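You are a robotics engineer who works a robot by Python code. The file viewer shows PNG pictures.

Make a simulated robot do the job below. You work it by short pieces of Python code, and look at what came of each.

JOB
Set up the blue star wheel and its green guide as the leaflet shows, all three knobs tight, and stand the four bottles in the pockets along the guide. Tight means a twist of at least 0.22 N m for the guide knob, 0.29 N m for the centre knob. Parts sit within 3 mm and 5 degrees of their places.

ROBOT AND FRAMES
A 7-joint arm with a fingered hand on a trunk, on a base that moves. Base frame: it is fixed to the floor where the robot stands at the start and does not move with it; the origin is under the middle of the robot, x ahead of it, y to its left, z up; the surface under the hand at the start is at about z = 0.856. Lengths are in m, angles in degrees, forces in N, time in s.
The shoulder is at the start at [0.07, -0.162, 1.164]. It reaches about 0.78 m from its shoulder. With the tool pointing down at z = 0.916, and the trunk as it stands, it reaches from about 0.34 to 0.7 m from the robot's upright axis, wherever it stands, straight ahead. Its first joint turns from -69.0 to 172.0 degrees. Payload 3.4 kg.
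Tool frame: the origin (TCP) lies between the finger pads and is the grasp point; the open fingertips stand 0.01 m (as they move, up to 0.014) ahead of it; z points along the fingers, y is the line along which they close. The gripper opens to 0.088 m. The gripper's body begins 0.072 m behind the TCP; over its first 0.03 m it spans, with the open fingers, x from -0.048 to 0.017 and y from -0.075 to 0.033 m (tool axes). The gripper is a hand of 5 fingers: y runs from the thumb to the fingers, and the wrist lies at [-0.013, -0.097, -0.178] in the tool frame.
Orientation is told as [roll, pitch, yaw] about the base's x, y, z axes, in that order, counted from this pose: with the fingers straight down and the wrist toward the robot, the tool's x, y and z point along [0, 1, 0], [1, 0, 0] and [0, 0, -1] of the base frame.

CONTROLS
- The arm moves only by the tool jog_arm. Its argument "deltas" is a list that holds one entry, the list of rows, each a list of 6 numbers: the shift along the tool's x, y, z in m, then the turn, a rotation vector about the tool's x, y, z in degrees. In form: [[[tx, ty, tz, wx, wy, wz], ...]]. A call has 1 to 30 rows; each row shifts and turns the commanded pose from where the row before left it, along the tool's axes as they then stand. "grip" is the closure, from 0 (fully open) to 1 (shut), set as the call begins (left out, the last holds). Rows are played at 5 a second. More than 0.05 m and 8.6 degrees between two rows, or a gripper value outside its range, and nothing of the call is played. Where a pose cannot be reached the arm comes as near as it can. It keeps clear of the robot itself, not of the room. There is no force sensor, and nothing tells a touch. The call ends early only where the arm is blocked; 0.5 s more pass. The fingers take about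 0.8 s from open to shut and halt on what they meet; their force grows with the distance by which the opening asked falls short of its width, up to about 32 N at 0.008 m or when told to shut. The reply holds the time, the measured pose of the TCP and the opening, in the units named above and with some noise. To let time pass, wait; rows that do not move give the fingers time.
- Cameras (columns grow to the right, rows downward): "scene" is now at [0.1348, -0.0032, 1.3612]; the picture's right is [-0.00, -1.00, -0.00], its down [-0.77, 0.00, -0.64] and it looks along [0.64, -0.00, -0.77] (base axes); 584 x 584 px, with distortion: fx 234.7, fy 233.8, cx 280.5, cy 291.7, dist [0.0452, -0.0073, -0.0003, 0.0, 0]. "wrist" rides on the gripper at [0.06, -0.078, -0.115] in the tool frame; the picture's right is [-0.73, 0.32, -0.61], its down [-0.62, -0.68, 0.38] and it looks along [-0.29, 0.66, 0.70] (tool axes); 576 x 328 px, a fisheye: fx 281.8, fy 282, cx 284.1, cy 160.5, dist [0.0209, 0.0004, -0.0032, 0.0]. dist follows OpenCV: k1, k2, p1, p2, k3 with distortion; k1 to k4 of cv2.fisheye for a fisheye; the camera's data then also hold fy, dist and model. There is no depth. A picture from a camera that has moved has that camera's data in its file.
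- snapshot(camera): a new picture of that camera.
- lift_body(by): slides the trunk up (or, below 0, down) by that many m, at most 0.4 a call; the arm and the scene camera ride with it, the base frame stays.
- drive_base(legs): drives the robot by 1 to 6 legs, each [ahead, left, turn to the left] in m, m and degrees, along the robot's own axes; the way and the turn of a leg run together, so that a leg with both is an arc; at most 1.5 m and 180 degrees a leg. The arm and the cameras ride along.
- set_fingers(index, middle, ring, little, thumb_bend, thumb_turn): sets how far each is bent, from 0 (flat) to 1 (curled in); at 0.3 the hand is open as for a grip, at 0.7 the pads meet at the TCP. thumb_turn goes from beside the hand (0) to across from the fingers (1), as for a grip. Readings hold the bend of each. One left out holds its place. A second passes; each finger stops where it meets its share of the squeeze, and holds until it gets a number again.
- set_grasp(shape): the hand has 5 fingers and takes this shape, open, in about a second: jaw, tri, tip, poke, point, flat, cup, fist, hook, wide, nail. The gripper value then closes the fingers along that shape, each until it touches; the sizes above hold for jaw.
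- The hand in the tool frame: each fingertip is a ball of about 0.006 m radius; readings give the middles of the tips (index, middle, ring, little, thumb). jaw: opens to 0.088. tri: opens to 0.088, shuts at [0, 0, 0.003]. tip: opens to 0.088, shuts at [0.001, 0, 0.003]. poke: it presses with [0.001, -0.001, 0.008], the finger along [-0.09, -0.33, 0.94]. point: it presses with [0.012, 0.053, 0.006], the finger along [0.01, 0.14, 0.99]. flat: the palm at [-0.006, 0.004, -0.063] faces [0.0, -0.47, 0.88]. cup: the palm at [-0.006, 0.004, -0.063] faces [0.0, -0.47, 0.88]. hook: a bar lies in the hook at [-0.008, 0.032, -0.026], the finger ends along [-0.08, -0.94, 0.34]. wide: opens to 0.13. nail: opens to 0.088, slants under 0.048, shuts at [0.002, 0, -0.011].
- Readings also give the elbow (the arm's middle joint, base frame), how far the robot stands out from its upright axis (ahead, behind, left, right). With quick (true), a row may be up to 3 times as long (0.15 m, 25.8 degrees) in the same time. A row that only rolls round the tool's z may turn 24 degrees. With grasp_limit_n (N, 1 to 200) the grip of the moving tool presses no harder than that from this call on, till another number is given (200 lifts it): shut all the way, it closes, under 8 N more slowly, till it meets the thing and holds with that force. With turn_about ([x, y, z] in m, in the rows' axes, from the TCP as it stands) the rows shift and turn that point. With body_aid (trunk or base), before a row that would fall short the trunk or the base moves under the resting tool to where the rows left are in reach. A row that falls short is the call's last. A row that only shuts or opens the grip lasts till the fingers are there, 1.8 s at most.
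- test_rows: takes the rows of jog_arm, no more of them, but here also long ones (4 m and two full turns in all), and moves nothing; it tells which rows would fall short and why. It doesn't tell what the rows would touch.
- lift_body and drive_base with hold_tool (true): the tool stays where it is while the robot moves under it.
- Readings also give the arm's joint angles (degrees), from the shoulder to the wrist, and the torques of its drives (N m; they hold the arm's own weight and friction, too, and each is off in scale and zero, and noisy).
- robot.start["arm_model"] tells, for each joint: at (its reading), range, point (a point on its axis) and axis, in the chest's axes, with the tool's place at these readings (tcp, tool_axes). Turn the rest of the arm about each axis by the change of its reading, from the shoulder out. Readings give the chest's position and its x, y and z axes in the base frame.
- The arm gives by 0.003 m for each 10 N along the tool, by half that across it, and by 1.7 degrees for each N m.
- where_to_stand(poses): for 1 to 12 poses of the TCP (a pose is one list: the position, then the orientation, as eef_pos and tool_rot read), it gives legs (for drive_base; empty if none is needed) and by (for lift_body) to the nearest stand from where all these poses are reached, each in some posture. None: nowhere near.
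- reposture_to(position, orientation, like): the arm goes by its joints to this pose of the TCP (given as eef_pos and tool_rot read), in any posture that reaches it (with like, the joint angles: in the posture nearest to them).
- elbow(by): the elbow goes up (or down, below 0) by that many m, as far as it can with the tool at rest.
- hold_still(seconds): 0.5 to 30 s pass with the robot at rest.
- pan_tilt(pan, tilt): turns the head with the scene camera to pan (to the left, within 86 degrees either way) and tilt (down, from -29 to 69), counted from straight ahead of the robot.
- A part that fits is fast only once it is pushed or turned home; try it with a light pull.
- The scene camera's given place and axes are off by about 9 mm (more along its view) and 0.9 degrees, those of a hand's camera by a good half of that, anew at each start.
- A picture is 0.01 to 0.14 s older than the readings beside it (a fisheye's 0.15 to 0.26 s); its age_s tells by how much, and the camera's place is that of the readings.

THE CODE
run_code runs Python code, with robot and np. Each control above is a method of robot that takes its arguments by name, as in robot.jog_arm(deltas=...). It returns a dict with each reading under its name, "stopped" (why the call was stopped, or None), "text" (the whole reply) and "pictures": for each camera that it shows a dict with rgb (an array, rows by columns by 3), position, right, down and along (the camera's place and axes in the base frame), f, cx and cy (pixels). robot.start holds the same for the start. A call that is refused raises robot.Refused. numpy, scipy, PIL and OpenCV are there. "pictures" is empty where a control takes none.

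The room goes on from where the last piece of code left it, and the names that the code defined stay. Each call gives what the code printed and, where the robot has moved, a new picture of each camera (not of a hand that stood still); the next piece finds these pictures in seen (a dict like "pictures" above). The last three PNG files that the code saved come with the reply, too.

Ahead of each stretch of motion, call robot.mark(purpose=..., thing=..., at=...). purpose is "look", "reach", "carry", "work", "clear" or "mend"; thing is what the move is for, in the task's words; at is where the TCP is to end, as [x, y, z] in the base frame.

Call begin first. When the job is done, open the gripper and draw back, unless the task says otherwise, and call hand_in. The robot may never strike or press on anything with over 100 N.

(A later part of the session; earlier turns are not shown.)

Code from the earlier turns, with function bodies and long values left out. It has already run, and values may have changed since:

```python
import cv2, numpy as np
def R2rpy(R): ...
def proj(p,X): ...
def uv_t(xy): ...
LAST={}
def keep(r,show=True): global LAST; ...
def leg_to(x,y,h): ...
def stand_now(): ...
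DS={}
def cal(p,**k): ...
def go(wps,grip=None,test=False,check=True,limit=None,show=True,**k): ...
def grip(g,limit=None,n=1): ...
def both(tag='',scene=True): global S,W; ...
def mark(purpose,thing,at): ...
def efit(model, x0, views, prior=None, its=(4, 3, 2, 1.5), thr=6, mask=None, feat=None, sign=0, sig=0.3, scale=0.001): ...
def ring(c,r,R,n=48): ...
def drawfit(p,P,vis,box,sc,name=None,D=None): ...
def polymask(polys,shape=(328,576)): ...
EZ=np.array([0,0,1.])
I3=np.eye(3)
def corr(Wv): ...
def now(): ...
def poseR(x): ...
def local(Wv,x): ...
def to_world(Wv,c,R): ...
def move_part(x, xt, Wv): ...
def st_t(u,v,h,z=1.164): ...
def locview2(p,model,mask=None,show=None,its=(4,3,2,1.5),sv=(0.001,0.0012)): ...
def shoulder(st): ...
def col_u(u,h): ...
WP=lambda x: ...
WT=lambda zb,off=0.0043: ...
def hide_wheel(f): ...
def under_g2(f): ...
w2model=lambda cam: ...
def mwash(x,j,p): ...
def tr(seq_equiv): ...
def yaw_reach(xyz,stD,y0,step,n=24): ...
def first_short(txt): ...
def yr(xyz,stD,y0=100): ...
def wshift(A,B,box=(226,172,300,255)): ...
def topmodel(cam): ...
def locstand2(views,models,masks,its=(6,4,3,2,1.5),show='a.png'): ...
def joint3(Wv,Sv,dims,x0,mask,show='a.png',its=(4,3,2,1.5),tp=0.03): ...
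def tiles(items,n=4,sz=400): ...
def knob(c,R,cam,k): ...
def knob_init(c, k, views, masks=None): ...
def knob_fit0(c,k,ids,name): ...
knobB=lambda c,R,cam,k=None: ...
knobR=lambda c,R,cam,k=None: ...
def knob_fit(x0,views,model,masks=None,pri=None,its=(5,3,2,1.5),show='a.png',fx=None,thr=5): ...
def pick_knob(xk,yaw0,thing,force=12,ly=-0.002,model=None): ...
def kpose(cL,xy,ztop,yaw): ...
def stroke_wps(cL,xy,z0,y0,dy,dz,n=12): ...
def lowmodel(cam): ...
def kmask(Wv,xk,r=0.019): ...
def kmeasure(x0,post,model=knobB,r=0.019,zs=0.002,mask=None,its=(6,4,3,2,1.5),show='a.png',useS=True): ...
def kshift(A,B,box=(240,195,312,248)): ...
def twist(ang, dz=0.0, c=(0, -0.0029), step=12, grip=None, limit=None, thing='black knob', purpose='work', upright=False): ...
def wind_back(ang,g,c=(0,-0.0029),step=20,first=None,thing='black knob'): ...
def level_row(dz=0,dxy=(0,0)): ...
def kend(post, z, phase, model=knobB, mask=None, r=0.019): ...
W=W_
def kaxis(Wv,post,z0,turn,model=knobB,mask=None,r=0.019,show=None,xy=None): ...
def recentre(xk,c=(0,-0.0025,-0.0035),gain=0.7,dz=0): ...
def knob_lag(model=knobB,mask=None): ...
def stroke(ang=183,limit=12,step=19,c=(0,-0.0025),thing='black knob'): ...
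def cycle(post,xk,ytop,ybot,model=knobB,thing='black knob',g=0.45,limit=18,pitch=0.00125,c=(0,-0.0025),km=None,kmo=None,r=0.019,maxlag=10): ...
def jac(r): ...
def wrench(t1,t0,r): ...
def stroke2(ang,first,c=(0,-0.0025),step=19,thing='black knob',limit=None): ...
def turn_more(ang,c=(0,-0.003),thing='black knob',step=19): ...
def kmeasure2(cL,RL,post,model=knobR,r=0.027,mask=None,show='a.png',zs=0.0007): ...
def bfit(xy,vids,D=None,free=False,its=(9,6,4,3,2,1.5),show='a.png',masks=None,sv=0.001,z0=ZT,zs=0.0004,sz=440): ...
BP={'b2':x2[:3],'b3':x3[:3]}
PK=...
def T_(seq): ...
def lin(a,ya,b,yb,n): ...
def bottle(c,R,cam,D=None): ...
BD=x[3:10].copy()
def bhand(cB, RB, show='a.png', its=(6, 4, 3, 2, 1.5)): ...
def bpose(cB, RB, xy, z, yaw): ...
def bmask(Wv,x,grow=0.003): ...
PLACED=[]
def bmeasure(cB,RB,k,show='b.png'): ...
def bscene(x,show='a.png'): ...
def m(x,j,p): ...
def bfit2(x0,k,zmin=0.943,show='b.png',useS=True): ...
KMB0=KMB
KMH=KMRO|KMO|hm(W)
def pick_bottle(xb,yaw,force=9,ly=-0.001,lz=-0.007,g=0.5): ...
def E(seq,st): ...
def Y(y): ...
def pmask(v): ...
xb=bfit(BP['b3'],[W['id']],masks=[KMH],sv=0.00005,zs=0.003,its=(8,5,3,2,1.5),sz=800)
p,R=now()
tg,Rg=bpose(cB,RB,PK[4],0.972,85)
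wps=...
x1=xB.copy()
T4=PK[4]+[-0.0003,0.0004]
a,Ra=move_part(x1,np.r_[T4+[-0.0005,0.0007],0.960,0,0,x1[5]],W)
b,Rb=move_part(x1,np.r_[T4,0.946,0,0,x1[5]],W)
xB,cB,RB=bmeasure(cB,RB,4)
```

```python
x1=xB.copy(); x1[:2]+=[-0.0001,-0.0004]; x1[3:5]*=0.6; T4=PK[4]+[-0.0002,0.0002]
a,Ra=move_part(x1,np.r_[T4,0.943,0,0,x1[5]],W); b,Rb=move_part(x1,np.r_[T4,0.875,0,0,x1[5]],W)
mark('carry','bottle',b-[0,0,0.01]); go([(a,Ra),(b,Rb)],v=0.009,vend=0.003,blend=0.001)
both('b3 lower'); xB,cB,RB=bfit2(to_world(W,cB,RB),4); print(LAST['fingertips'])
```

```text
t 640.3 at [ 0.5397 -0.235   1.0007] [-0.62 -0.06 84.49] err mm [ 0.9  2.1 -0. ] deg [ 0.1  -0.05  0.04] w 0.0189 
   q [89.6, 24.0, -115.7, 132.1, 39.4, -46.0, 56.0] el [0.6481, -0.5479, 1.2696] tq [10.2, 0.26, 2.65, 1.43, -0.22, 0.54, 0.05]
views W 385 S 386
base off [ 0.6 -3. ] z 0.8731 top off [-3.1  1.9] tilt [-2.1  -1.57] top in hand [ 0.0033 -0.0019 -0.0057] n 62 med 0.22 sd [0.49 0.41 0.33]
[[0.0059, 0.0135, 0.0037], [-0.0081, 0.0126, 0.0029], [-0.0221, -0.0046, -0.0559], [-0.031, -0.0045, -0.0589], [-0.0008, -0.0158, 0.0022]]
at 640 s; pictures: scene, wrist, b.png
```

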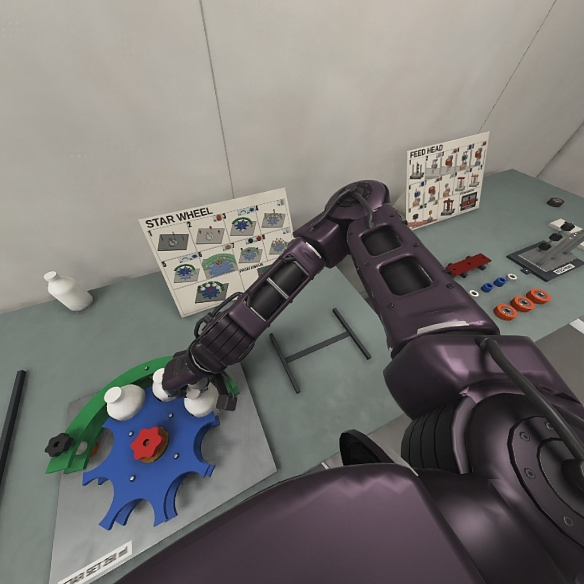

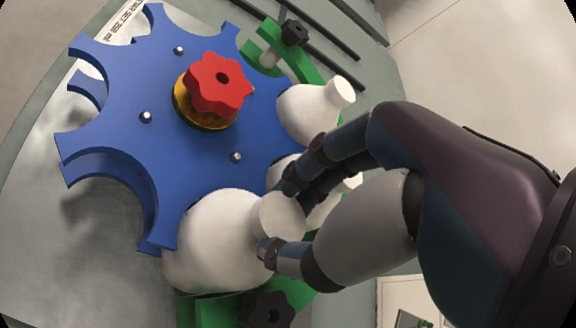

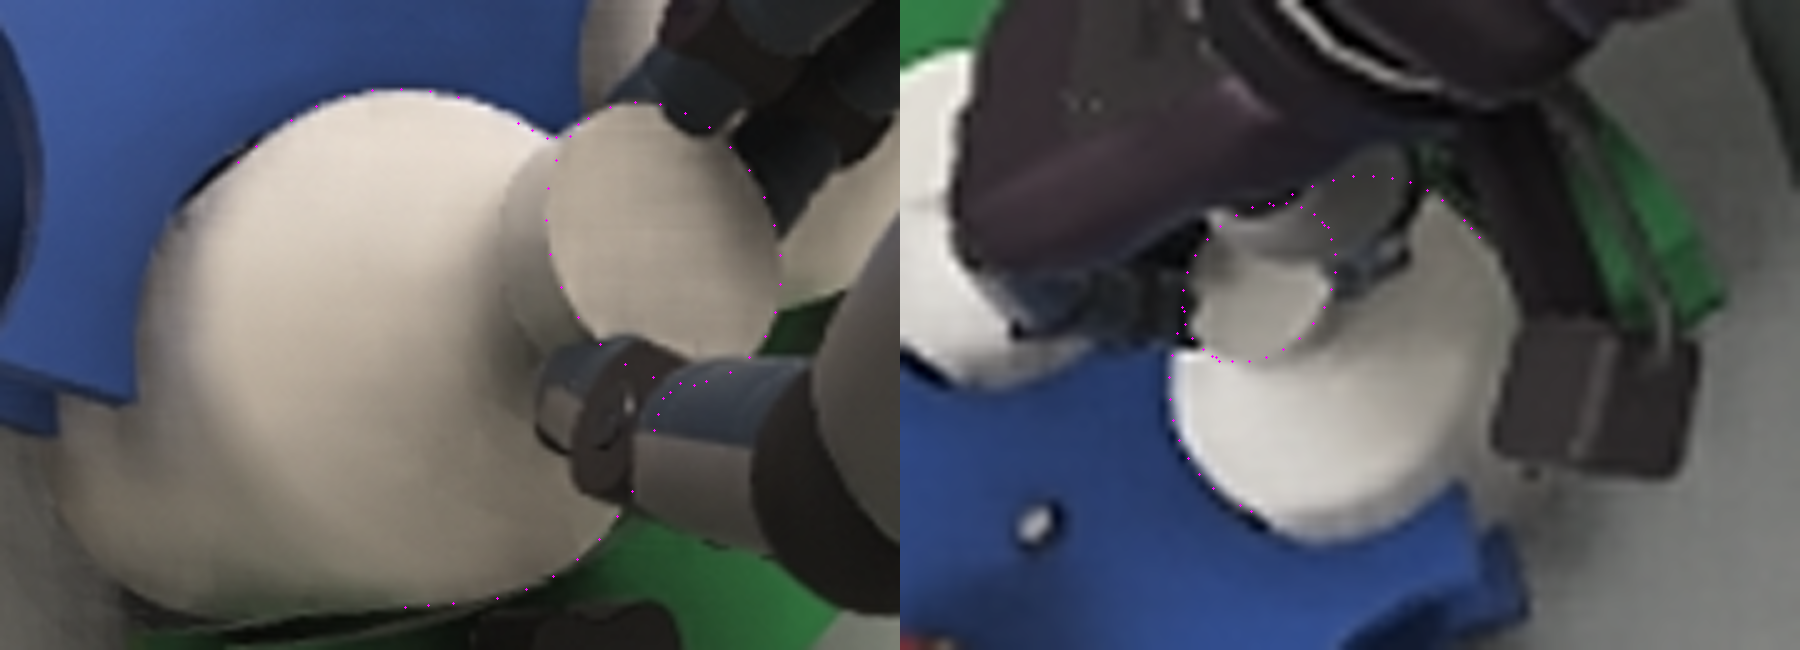

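```python
p,R=now(); tg=p+[0.0015,-0.001,0.8652-xB[2]]
mark('carry','bottle',tg); go([(tg,R)],v=0.005,vend=0.003)
print(LAST['fingertips'])
mark('clear','bottle',tg); grip(0.4)
both('b3 set')
KMB=KMH; xB,c_,R_=bfit2(np.r_[PK[4],0.865,0,0,0],4); KMB=KMB0
```

```text
t 642.0 at [ 0.5407 -0.2374  0.9925] [-0.56 -0.04 84.47] err mm [-0.5 -1.4 -0.2] deg [-0.02  0.06 -0.03] w 0.0186 
   q [88.3, 24.5, -116.3, 131.5, 38.1, -45.6, 55.6] el [0.6446, -0.5509, 1.2665] tq [9.39, -0.75, 2.24, 1.57, -0.19, 0.32, 0.1]
[[0.0065, 0.0134, 0.0028], [-0.0081, 0.0126, 0.0029], [-0.0221, -0.0046, -0.0559], [-0.031, -0.0045, -0.0589], [-0.0008, -0.0158, 0.0022]]
grip 0.4 w 0.0508 tips [[0.0074, 0.0318, 0.0033], [-0.0072, 0.0321, 0.0028], [-0.0214, -0.006, -0.0471], [-0.0312, -0.006, -0.052], [0.0002, -0.0334, 0.0014]] bend [0.46, 0.46, 0.95, 0.97, 0.48, 1.0] None
views W 387 S 388
base off [0.6 0. ] z 0.8655 top off [-1.2 -1.2] tilt [ 0.55 -0.77] top in hand [ 0.0031 -0.0024 -0.0067] n 69 med 0.17 sd [0.51 0.5  0.32]
at 643 s; pictures: scene, wrist, b.png
```

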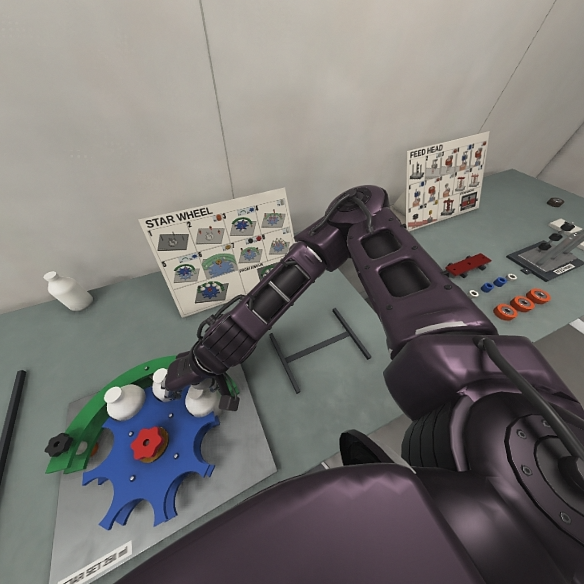

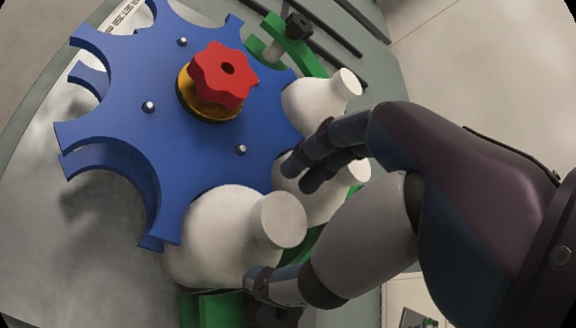

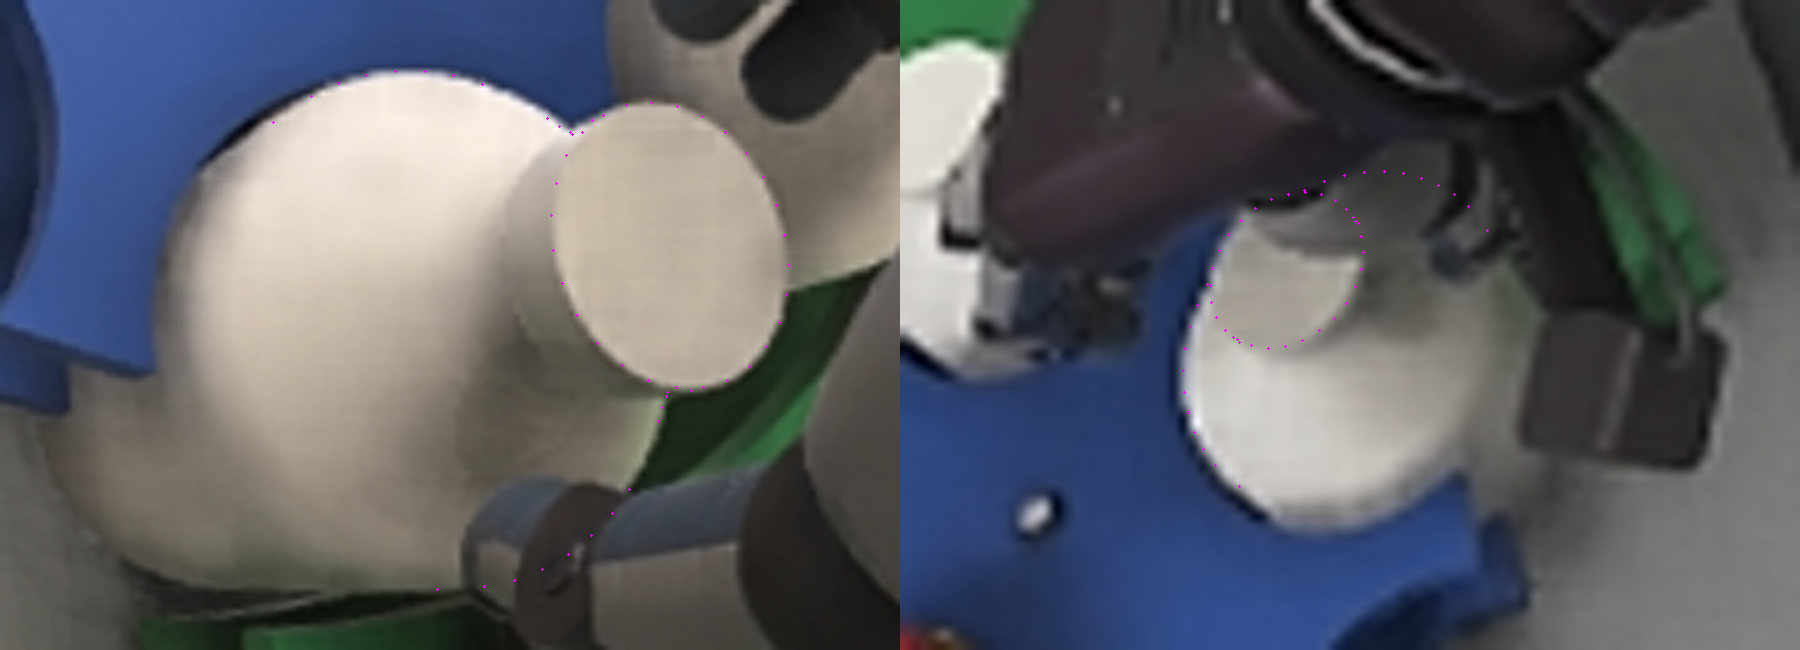

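```python
PLACED.append(np.r_[PK[4],0.865])
NOW0=now(); STA=stand_now(); p,R=now(); b=BP['b4'][:2]; print(STA,uv_t(np.array(STA[:2])))
up=[(p+[0,0,0.065],R)]
def chain(seq):
    return up+lin(up[0][0],85,seq[0][0],R2rpy(seq[0][1])[2],3)[:-1]+seq
for (u,v,h) in [(-0.04,0.27,28),(-0.05,0.26,28),(-0.04,0.28,22),(-0.07,0.28,35),(-0.04,0.2,28)]:
    st=st_t(u,v,h,STA[3]); sh_=shoulder(st); yp=round(np.degrees(np.arctan2(*(b-sh_)[::-1])))
    s=E([(np.r_[b,1.05],Y(yp)),(np.r_[b,0.978],Y(yp)),(np.r_[b,1.02],Y(yp))],st); o=[T_(chain(s))]
    for yq in (100,140,180):
        s2=s+E(lin(np.r_[b,1.06],yp,np.r_[PK[1],1.11],yq,6)+[(np.r_[PK[1],z],Y(yq)) for z in (1.07,1.03,0.99)],st); o.append(T_(chain(s2))[:45])
    print((u,v,h),'col %.3f'%col_u(u,h),'d b4 %.3f P1 %.3f yaw %d'%(np.linalg.norm(b-sh_),np.linalg.norm(PK[1]-sh_),yp),o)
for (u,v,h) in [(-0.20,0.23,28),(-0.22,0.22,28),(-0.19,0.15,28),(-0.17,0.1,28)]:
    st=st_t(u,v,h,STA[3]); sh_=shoulder(st); o=[]
    for yq in (60,90,120):
        s=E([(np.r_[PK[1],z],Y(yq)) for z in (1.12,1.07,1.03,0.99)],st); o.append(T_(chain(s))[:45])
    print((u,v,h),'P1 %.3f'%np.linalg.norm(PK[1]-sh_),o)
```

```text
(0.2409, -0.366, np.float64(11.929085309825586), 1.2854) [-0.1126 -0.1613]
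(-0.04, 0.27, 28) col -0.073 d b4 0.619 P1 0.139 yaw 19 ['every row is in reach', 'would fall short: row 11, 12, 13, 14, 15 (row', 'would fall short: row 12, 13 (row 12: joint 4', 'would fall short: row 12 (row 12: joint 3, 6 ']
(-0.05, 0.26, 28) col -0.083 d b4 0.630 P1 0.147 yaw 20 ['every row is in reach', 'would fall short: row 11, 12, 13, 14, 15 (row', 'would fall short: row 12 (row 12: joint 4, 6 ', 'would fall short: row 12 (row 12: joint 3, 6 ']
(-0.04, 0.28, 22) col -0.088 d b4 0.634 P1 0.153 yaw 19 ['every row is in reach', 'would fall short: row 12, 13, 14, 15 (row 12:', 'every row is in reach', 'every row is in reach']
(-0.07, 0.28, 35) col -0.085 d b4 0.631 P1 0.160 yaw 17 ['every row is in reach', 'would fall short: row 12, 13, 14 (row 12: joi', 'every row is in reach', 'would fall short: row 11, 12, 13, 14, 15 (row']
(-0.04, 0.2, 28) col -0.073 d b4 0.630 P1 0.141 yaw 25 ['every row is in reach', 'would fall short: row 11, 12, 13, 14, 15 (row', 'would fall short: row 12, 13, 14, 15 (row 12:', 'every row is in reach']
(-0.2, 0.23, 28) P1 0.295 ['would fall short: row 2, 3, 4, 5 (row 2: join', 'every row is in reach', 'every row is in reach']
(-0.22, 0.22, 28) P1 0.316 ['every row is in reach', 'every row is in reach', 'every row is in reach']
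(-0.19, 0.15, 28) P1 0.299 ['would fall short: row 3, 4, 5 (row 3: joint 4', 'every row is in reach', 'every row is in reach']
(-0.17, 0.1, 28) P1 0.299 ['would fall short: row 3, 4, 5, 6 (row 3: join', 'every row is in reach', 'every row is in reach']
at 643 s; pictures: scene, wrist
```

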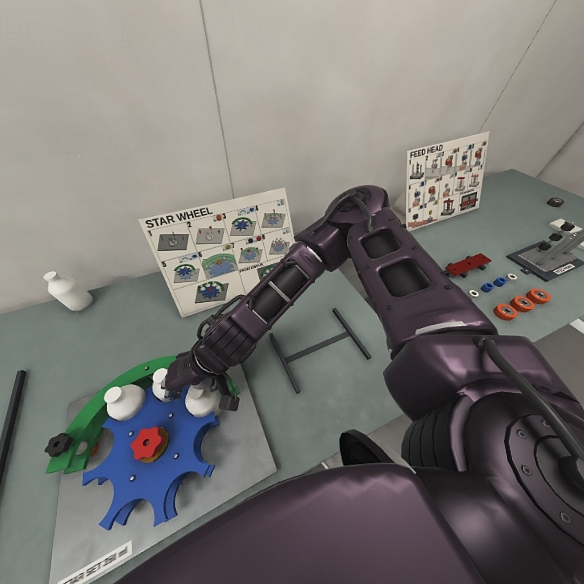

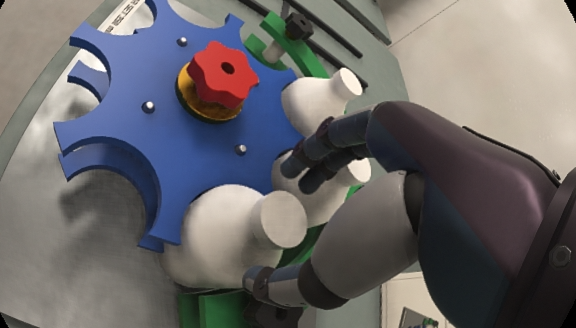

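```python
for (u,v,h) in [(-0.04,0.285,22),(-0.05,0.29,26),(-0.06,0.30,30),(-0.075,0.31,35),(-0.085,0.32,40),(-0.095,0.33,45)]:
    st=st_t(u,v,h,STA[3]); sh_=shoulder(st); yp=round(np.degrees(np.arctan2(*(b-sh_)[::-1])))
    s=E([(np.r_[b,1.05],Y(yp)),(np.r_[b,0.978],Y(yp)),(np.r_[b,1.02],Y(yp))],st); o=[T_(chain(s))[:22]]
    for yq in (100,115,130,145,160,175):
        s2=s+E(lin(np.r_[b,1.06],yp,np.r_[PK[1],1.105],yq,8)+[(np.r_[PK[1],z],Y(yq)) for z in (1.08,1.05,1.02,0.99)],st); t=T_(chain(s2)); o.append((yq,'ok' if t.startswith('every') else t[22:60]))
    print((u,v,h),'leg %.3f'%np.hypot(u-0.05,v-0.597),'d b4 %.3f P1 %.3f yaw %d'%(np.linalg.norm(b-sh_),np.linalg.norm(PK[1]-sh_),yp),o)
```

```text
(-0.04, 0.285, 22) leg 0.325 d b4 0.633 P1 0.155 yaw 18 ['every row is in reach', (100, '13, 14, 15, 16, 17, 18 (row 13: joint '), (115, '14, 15, 16 (row 14: joint 4 at its end'), (130, 'ok'), (145, 'ok'), (160, 'ok'), (175, 'ok')]
(-0.05, 0.29, 26) leg 0.323 d b4 0.632 P1 0.158 yaw 17 ['every row is in reach', (100, '14, 15, 16, 17 (row 14: joint 4 at its'), (115, '14, 15 (row 14: joint 4 at its end (1 '), (130, 'ok'), (145, 'ok'), (160, '14, 15, 16 (row 14: joint 6 at its end'), (175, '14, 15 (row 14: joint 3, 6 at its end ')]
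(-0.06, 0.3, 30) leg 0.317 d b4 0.632 P1 0.165 yaw 16 ['every row is in reach', (100, '14, 15, 16 (row 14: joint 4 at its end'), (115, 'ok'), (130, 'ok'), (145, 'ok'), (160, 'ok'), (175, '13, 14, 15, 16, 17, 18 (row 13: joint ')]
(-0.075, 0.31, 35) leg 0.313 d b4 0.635 P1 0.177 yaw 14 ['every row is in reach', (100, 'ok'), (115, 'ok'), (130, 'ok'), (145, 'ok'), (160, 'ok'), (175, 'ok')]
(-0.085, 0.32, 40) leg 0.308 d b4 0.635 P1 0.188 yaw 12 ['every row is in reach', (100, 'ok'), (115, 'ok'), (130, 'ok'), (145, 'ok'), (160, 'ok'), (175, 'ok')]
(-0.095, 0.33, 45) leg 0.304 d b4 0.637 P1 0.203 yaw 10 ['every row is in reach', (100, 'ok'), (115, 'ok'), (130, 'ok'), (145, 'ok'), (160, 'ok'), (175, 'ok')]
at 643 s; pictures: scene, wrist
```

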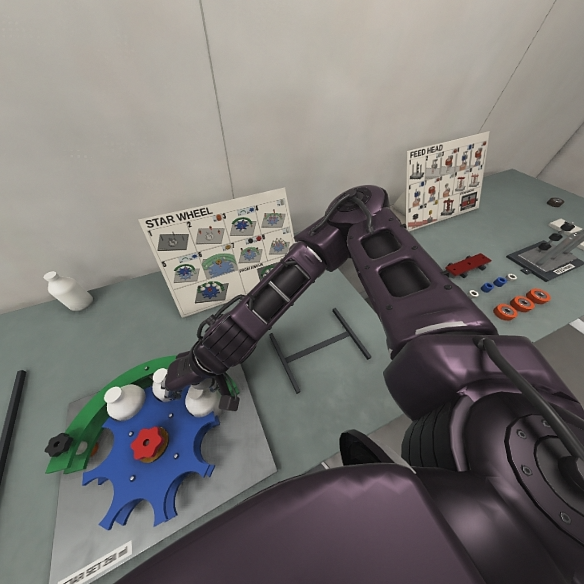

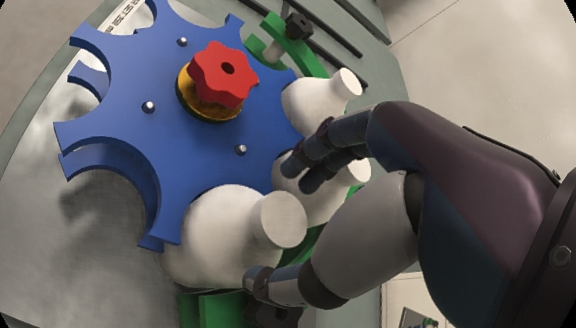

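```python
p,R=now(); mark('clear','bottle',p+[0,0,0.07]); go([(p+[0,0,0.07],Y(84))],v=0.03)
st=st_t(-0.075,0.305,35,STA[3]); leg=leg_to(*st[:3]); print(leg)
mark('reach','bottle',np.r_[BP['b4'][:2],1.012]); keep(robot.drive_base(legs=[leg]))
CURSTAND=8; DS[8]=DS[7].copy(); both('stand L')
print(DS[7],LAST['stopped'],LAST['robot x, y, heading'],st)
```

```text
t 645.1 at [ 0.5404 -0.2358  1.0625] [ 0.1   0.23 84.14] err mm [0.1 0.7 1. ] deg [-0.22  0.12  0.14] w 0.0513 
   q [100.4, 25.1, -111.8, 135.7, 53.1, -45.0, 54.8] el [0.6464, -0.5549, 1.3269] tq [10.15, 0.21, 2.59, 0.8, -0.28, 0.5, 0.04]
[0.12234557140872557, 0.4502726270658138, 23.0]
t 648.0 pos [0.3949, 0.3361, 1.062] rot [0.1, 0.1, 107.5] w 0.0513 q [100.4, 25.1, -111.8, 135.6, 53.1, -44.9, 54.7] stop None
views W 389 S 390
[ 0.0018 -0.0024  0.0017] None [0.1731, 0.0979, 35.0] (np.float64(0.17190372807329363), np.float64(0.0967184067909499), 35, 1.2854)
at 648 s; pictures: scene, wrist
```

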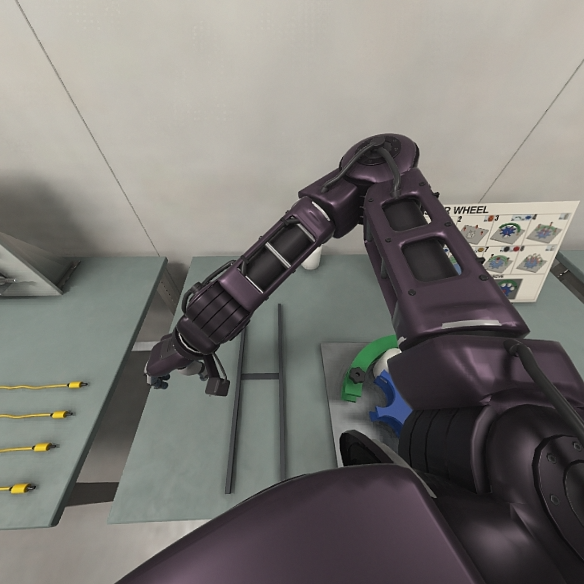

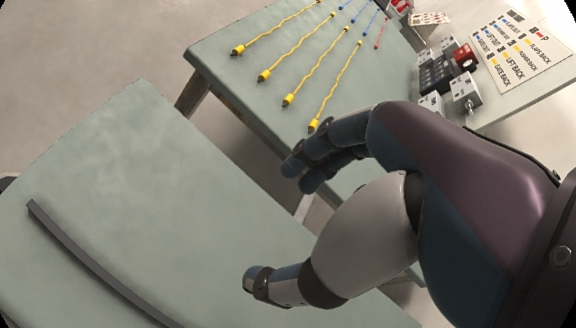

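```python
armm=polymask([np.array([(392,345),(402,350),(385,360),(410,415),(398,445),(340,440),(300,584),(584,584),(584,150),(350,130),(350,250),(385,310)],np.float32)]) if False else None
mk=np.zeros((584,584),np.uint8); cv2.fillPoly(mk,[np.array([(392,335),(400,350),(383,362),(409,412),(398,436),(340,425),(300,584),(584,584),(584,150),(350,130),(350,250),(385,310)],np.int32)],1)
ds0=DS[8].copy()
locstand2([S],[topmodel],[(mk>0)|pmask(S)],its=(5,4,3,2,1.5),show=None); print(DS[8]-ds0)
q=cal(S); P,T,v=topmodel(q['position']); P2,T2,v2=bottle(BP['b4'],I3,q['position']); drawfit(q,np.vstack([P,P2]),np.r_[v,v2],(270,220,440,450),5,'b.png')
p,R=now(); b=BP['b4']; Rg=Y(14); tg=np.r_[b[:2],1.012]
wps=[(np.array([0.68,0.24,1.06]),Y(55)),(np.r_[b[:2]-[0.03,-0.005],1.042],Y(17)),(tg,Rg)]
go(wps+[(tg-[0,0,0.035],Rg)],test=True)
```

```text
stand [-4.29 -0.31  0.24] dv [[0.01, -1.4, 1.0, -0.03, -0.13, 0.08]] [84] 0.11 0.92
[-0.0061  0.0021  0.0026]
18 rows: every row is in reach
at 648 s; pictures: scene, wrist, b.png
```

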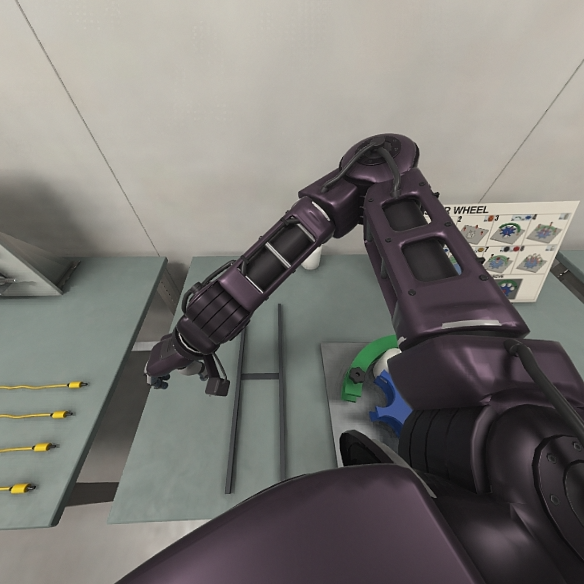

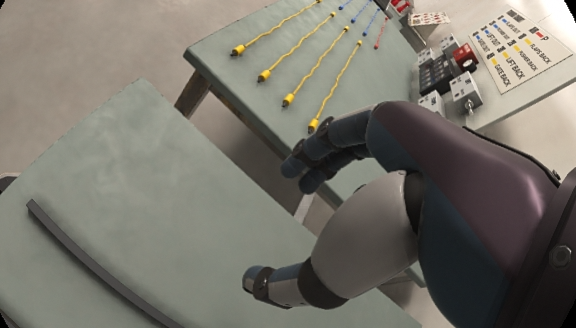

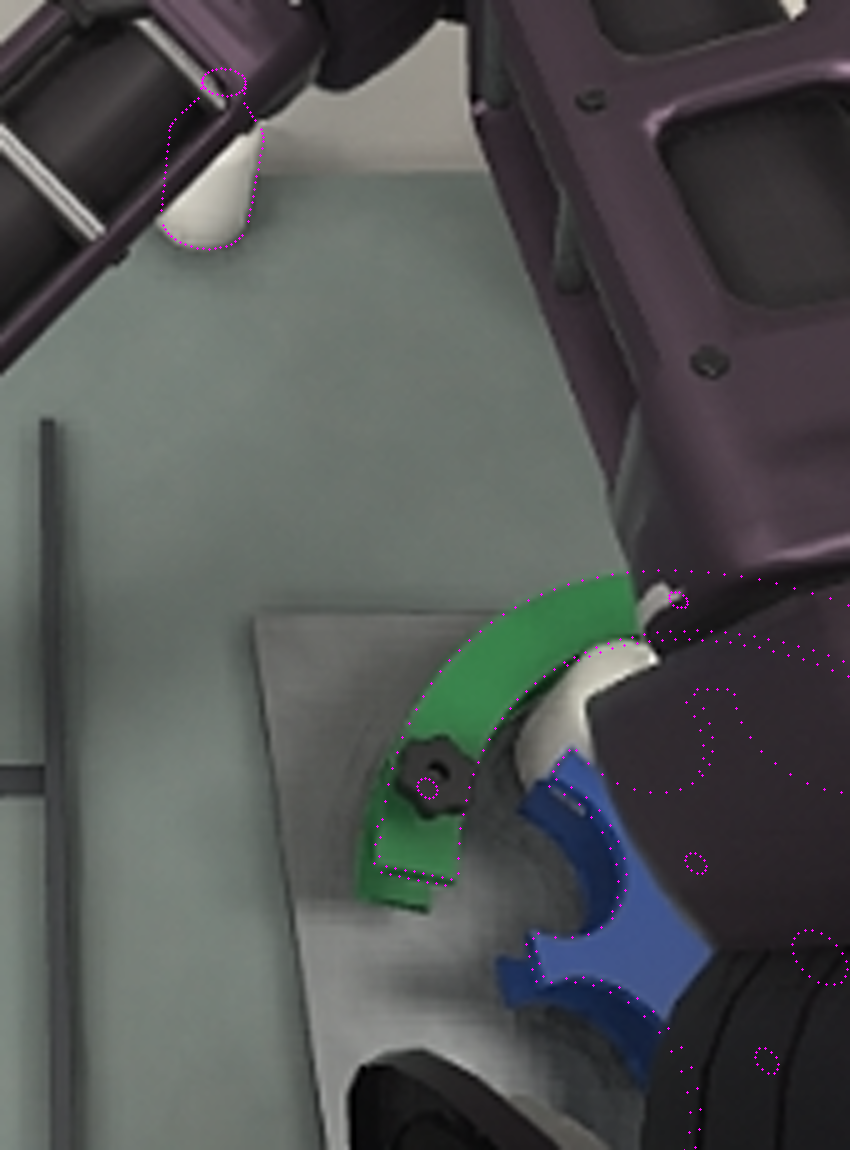

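```python
mark('reach','bottle',tg); go(wps,vend=0.004)
both('b4 hover')
xb=bfit(BP['b4'],[W['id']],masks=[KMH],sv=0.00005,zs=0.003,its=(8,5,3,2,1.5),sz=800)
print(local(W,np.r_[xb+[0,0,BD[6]],0,0,0])[0],corr(W))
```

```text
t 652.7 at [0.9352 0.1659 1.0151] [ 0.01 -0.15 13.86] err mm [-0.4  2.   3.1] deg [ 0.04 -0.14 -0.14] w 0.0513 
   q [89.3, 42.0, -114.1, 47.7, 83.2, -39.5, 38.7] el [0.633, -0.0037, 1.2679] tq [13.43, 0.36, 2.02, -1.13, -0.26, 0.44, 0.08]
views W 391 S 392
bottle [0.9345 0.1674 0.8548] [] [74] med 0.09 inl 0.99 sd [0.35 0.26 0.25] dv [[0.0, -0.0, -0.0]]
[ 0.0017 -0.0004  0.0266] [0. 0. 0.]
at 653 s; pictures: scene, wrist, a.png
```

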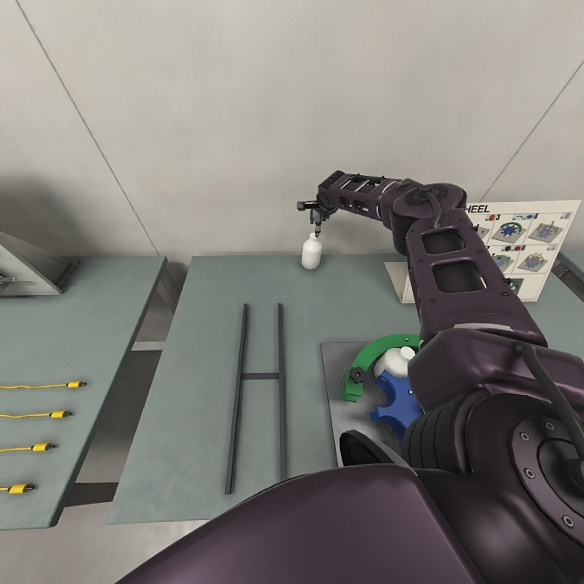

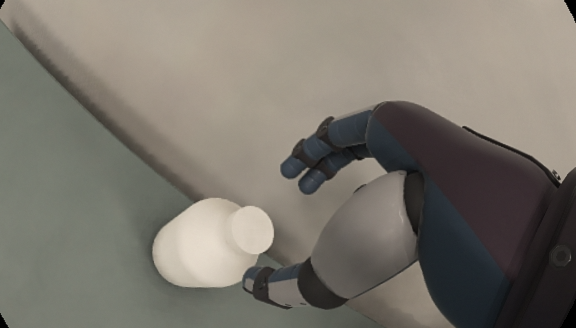

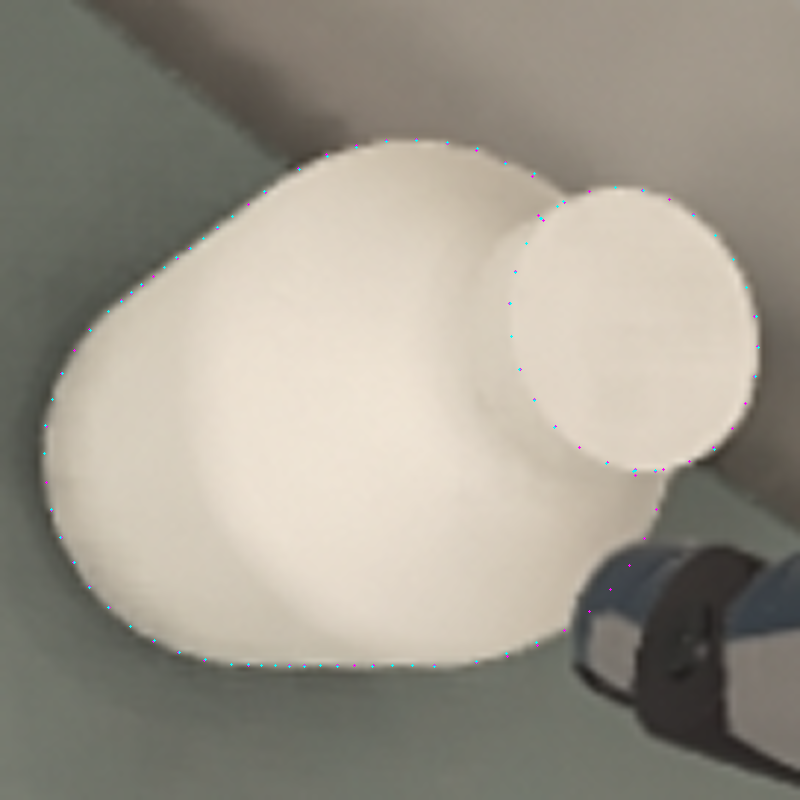

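```python
pick_bottle(xb,14,lz=-0.0075)
cB,RB=local(W,np.r_[xb[:3],0,0,0]); cB,RB=bhand(cB,RB)
p,R=now(); NOW0=now()
for yq in (115,130,145):
    tg,Rg=bpose(cB,RB,PK[1]+[-0.0003,-0.001],0.974,yq)
    wps=[(p+[-0.002,0,0.025],R),(np.array([0.80,0.135,1.07]),Y(38)),(np.array([0.60,0.06,1.122]),Y(yq*0.72)),(np.r_[tg[:2]+[0.004,0.02],1.124],Y(yq-4)),(tg+[0,0,0.012],Rg),(tg,Rg)]
    go(wps,test=True); print(yq,T_(wps+[(tg-[0,0,z],Rg) for z in (0.03,0.06,0.09,0.112)]))
```

```text
t 653.9 at [0.9351 0.1665 0.9781] [-0.03  0.16 14.1 ] err mm [-0.3 -1.1 -2.8] deg [-0.07  0.15  0.1 ] w 0.0435 
   q [83.7, 38.9, -114.0, 41.4, 86.1, -35.2, 35.9] el [0.6282, 0.0129, 1.2492] tq [13.42, 0.58, 1.56, -1.4, -0.3, 0.56, 0.14]
grip 1.0 w 0.0242 tips [[0.0069, 0.017, 0.0029], [-0.0071, 0.017, 0.003], [-0.0208, -0.0061, -0.0493], [-0.0304, -0.0078, -0.0535], [0.0, -0.0181, 0.0014]] bend [0.61, 0.6, 0.97, 0.98, 0.59, 1.0] None
views W 393 S 394
in hand base [-0.0004 -0.0012  0.1261] top [-0.0005 -0.0007 -0.0075] tilt [-0.07  0.34] n 51 med 0.15 inl 0.98 sd [0.13 0.12 0.31]
18 rows: every row is in reach
115 every row is in reach
21 rows: every row is in reach
130 every row is in reach
23 rows: every row is in reach
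145 every row is in reach
at 656 s; pictures: scene, wrist, a.png
```

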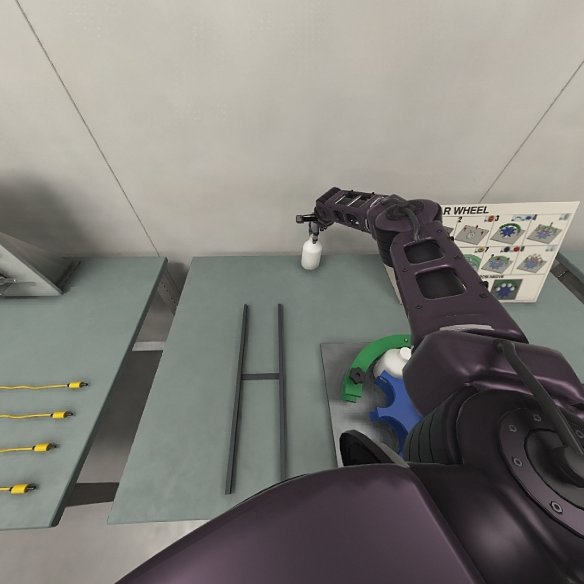

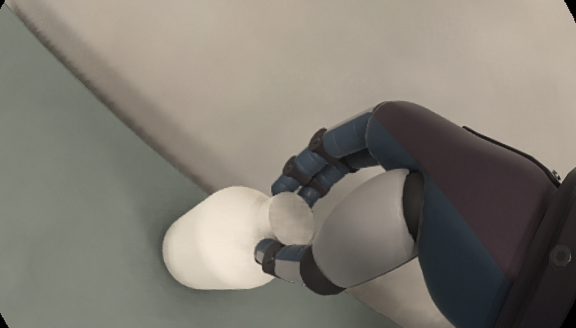

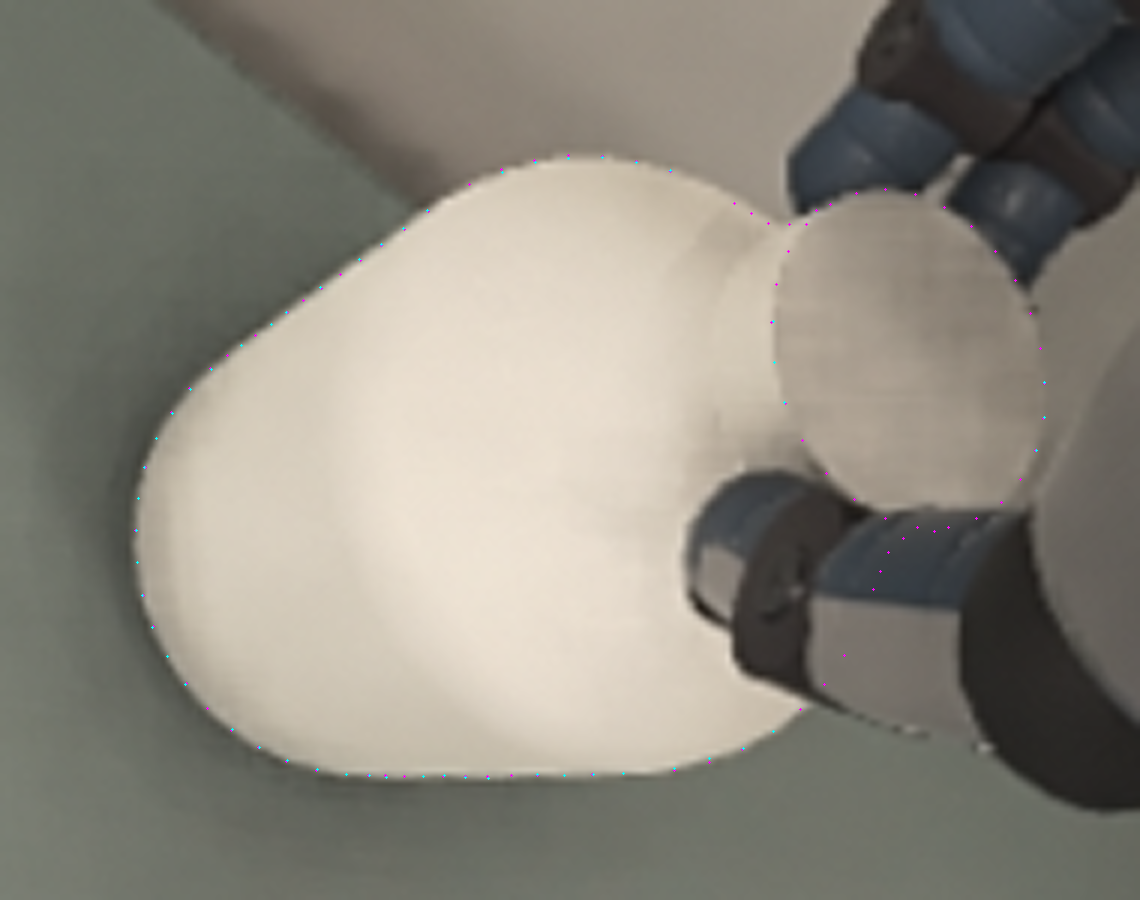

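```python
yq=128; tg,Rg=bpose(cB,RB,PK[1]+[-0.0003,-0.001],0.975,yq)
wps=[(p+[-0.002,0,0.025],R),(np.array([0.80,0.135,1.07]),Y(38)),(np.array([0.60,0.06,1.122]),Y(yq*0.72)),(np.r_[tg[:2]+[0.004,0.02],1.124],Y(yq-4)),(tg+[0,0,0.012],Rg),(tg,Rg)]
mark('carry','bottle',tg); go(wps,v=0.035,vend=0.004)
keep(robot.hold_still(seconds=0.5),False)
both('b4 over pocket')
xB,cB,RB=bmeasure(cB,RB,1); print(LAST['fingertips'])
```

```text
t 661.0 at [ 0.4893 -0.0384  1.1006] [  0.04  -0.35 127.82] err mm [ 1.   0.4 -0.5] deg [ 0.02  0.15 -0.18] w 0.0212 
   q [84.6, 119.5, -88.3, 137.3, 126.3, -77.5, -79.9] el [0.3834, -0.2959, 1.2974] tq [-1.39, 0.49, 2.4, 0.26, 0.52, 0.23, 0.15]
views W 395 S 396
in hand base [-0.0015 -0.0028  0.1265] top [-0.001  -0.001  -0.0071] tilt [-0.21 -0.37] n 49 med 0.14 inl 0.94 sd [0.14 0.16 0.3 ]
loc 395 [ 1.21 -1.48  1.01 -0.01 -0.13  0.11] 75 0.11 0.93 [0.86 0.56 0.28]
base off mm [ 3.5 -2.7] z 0.9751 top off [ 2.3 -2.2]
[[0.0074, 0.0155, 0.0028], [-0.0075, 0.0164, 0.003], [-0.0211, -0.0034, -0.0548], [-0.0307, -0.0044, -0.0591], [0.0, -0.0181, 0.0014]]
at 661 s; pictures: scene, wrist, b.png
```

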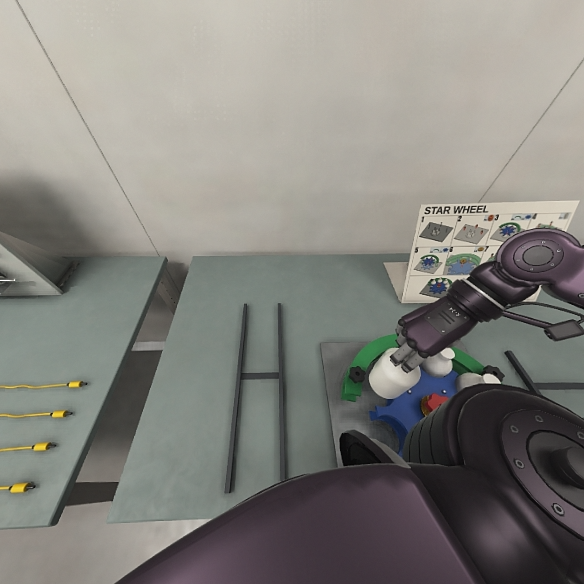

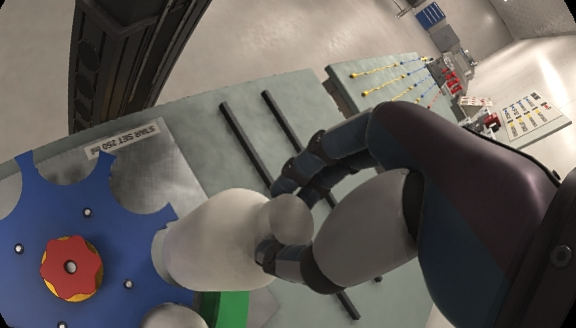

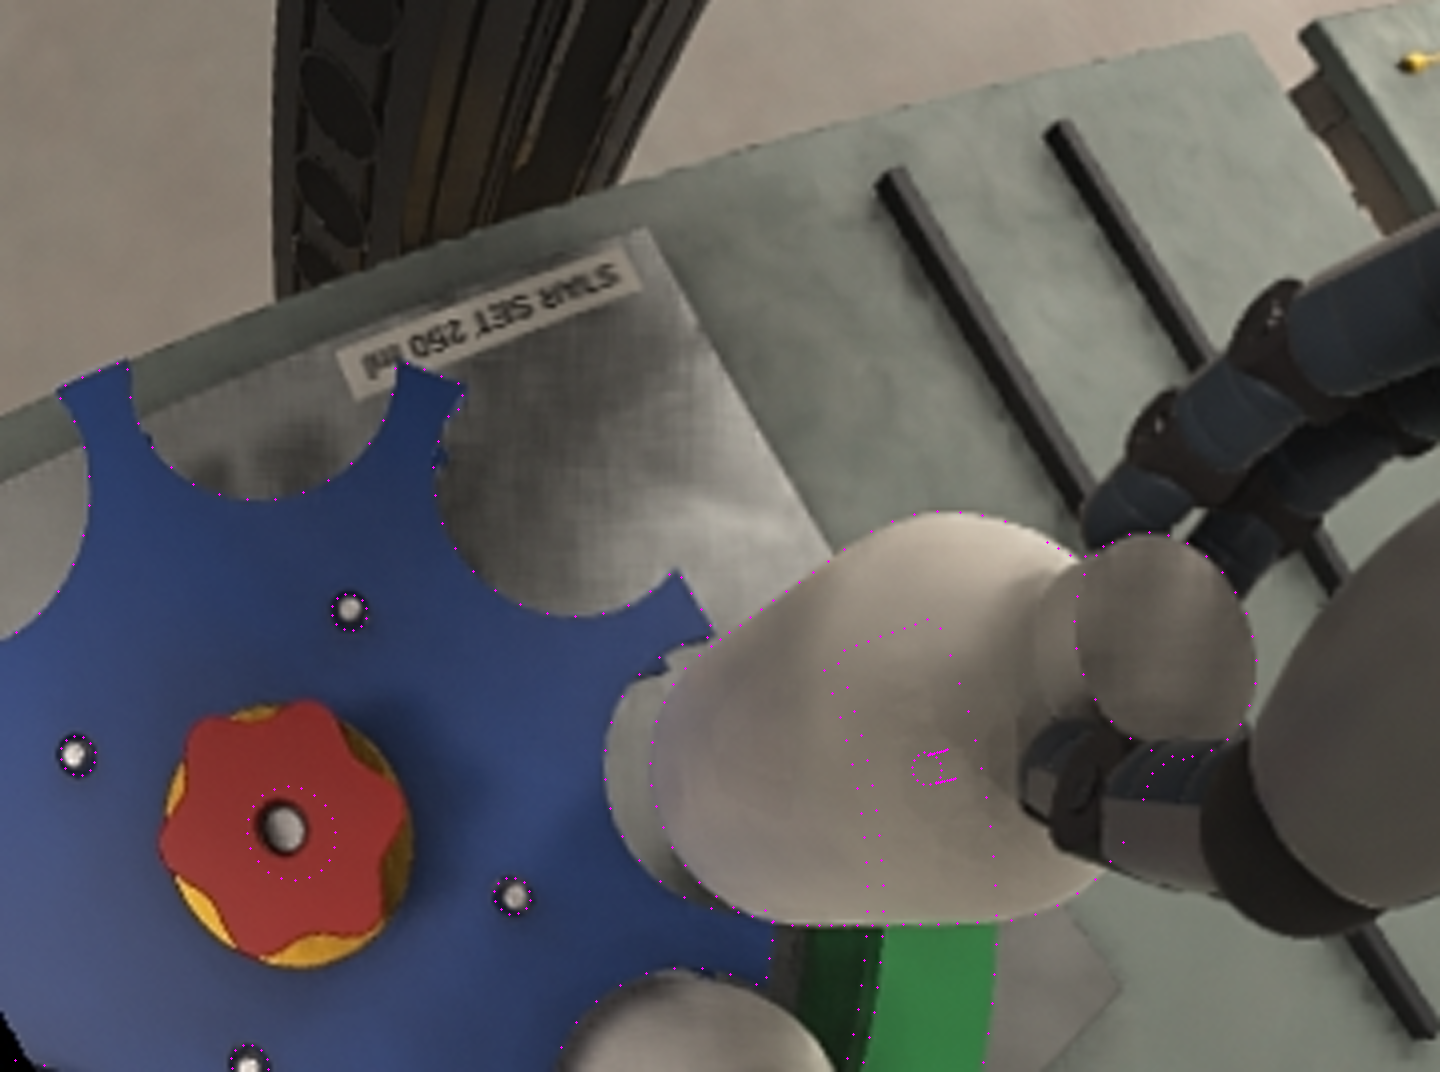

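```python
def bscene2(x,show='a.png'):
    q=cal(S); mk=np.zeros((584,584),np.uint8)
    cv2.fillPoly(mk,[np.array([(340,428),(398,440),(410,415),(470,378),(584,370),(584,584),(300,584)],np.int32),np.array([(392,325),(440,280),(584,200),(584,330),(470,335),(430,365),(395,372)],np.int32)],1)
    P=np.vstack([ring(x[:3]+EZ*h,r+0.004,I3)[0] for h,r in ((0,BD[0]),(BD[1],BD[0]),(BD[6],BD[4]))]); m2=mk.copy(); cv2.fillPoly(m2,[cv2.convexHull(proj(q,P).astype(np.float32))[:,0].round().astype(np.int32)],1)
    locview2(S,topmodel,(m2>0)|pmask(S),None,(4,3,2,1.5),(0.002,0.002)); q=cal(S)
    def m(y,j,p): return bottle(x[:3]+np.r_[y[:2],0],poseR(x),p['position'])
    y,info=efit(m,np.zeros(2),[q],prior=lambda y:y/0.003,its=(3,2,1.5),thr=6,sig=0.4,mask=[mk>0])
    print('scene says shift',(y*1000).round(1),'sd',(info['sd']*1000).round(2),info['n'],round(info['med'],2))
    P,T,v=m(np.zeros(2),0,q); P2,T2,v2=topmodel(q['position']); c=proj(q,x[:3])[0].round(); drawfit(q,np.vstack([P,P2]),np.r_[v,v2],(c[0]-55,c[1]-55,c[0]+65,c[1]+55),9,show)
    return y
y=bscene2(xB)
if np.linalg.norm(y)<0.0025:
    x1=xB.copy(); x1[:2]+=y*0.3; x1[3:5]*=0.7; T1_=PK[1]+[-0.0001,-0.0005]
    a,Ra=move_part(x1,np.r_[T1_+[-0.0002,-0.001],0.967,0,0,x1[5]],W); b,Rb=move_part(x1,np.r_[T1_,0.946,0,0,x1[5]],W)
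    mark('carry','bottle',b-[0,0,0.081]); go([(a,Ra),(b,Rb)],v=0.007,vend=0.002,blend=0.002)
    both('b4 at mouth'); xB,cB,RB=bmeasure(cB,RB,1); y=bscene2(xB); print(LAST['fingertips'])
```

```text
loc 396 [ 0.96 -1.17  1.79 -0.01 -0.04 -0.  ] 99 0.13 0.86 [1.   0.96 1.33]
scene says shift [-0.7  1. ] sd [0.21 0.2 ] 38 0.08
t 663.1 at [ 0.487  -0.0361  1.0729] [  0.05  -0.45 127.86] err mm [0.6 0.8 1.4] deg [-0.07 -0.29  0.05] w 0.0212 
   q [75.4, 118.3, -90.6, 137.4, 123.3, -68.3, -84.9] el [0.3941, -0.2929, 1.3173] tq [-0.97, 2.34, 2.26, 1.06, 0.48, 0.15, 0.14]
views W 397 S 398
in hand base [-0.0012 -0.0028  0.1265] top [-0.0013 -0.0013 -0.0071] tilt [-0.2  -0.08] n 57 med 0.15 inl 0.93 sd [0.13 0.15 0.27]
loc 397 [ 1.11 -2.41  1.92 -0.02 -0.08  0.13] 70 0.14 0.91 [0.6  0.54 0.27]
base off mm [ 0.8 -1.3] z 0.9484 top off [ 0.4 -0.8]
loc 398 [ 0.7  -1.02  1.8  -0.04 -0.02  0.05] 95 0.1 0.89 [0.96 1.01 1.36]
scene says shift [-0.9  2.2] sd [0.2  0.18] 52 0.08
[[0.0074, 0.0155, 0.0028], [-0.0075, 0.0164, 0.003], [-0.0211, -0.0034, -0.0548], [-0.0307, -0.0044, -0.0591], [0.0, -0.0181, 0.0014]]
at 663 s; pictures: scene, wrist, b.png, a.png
```

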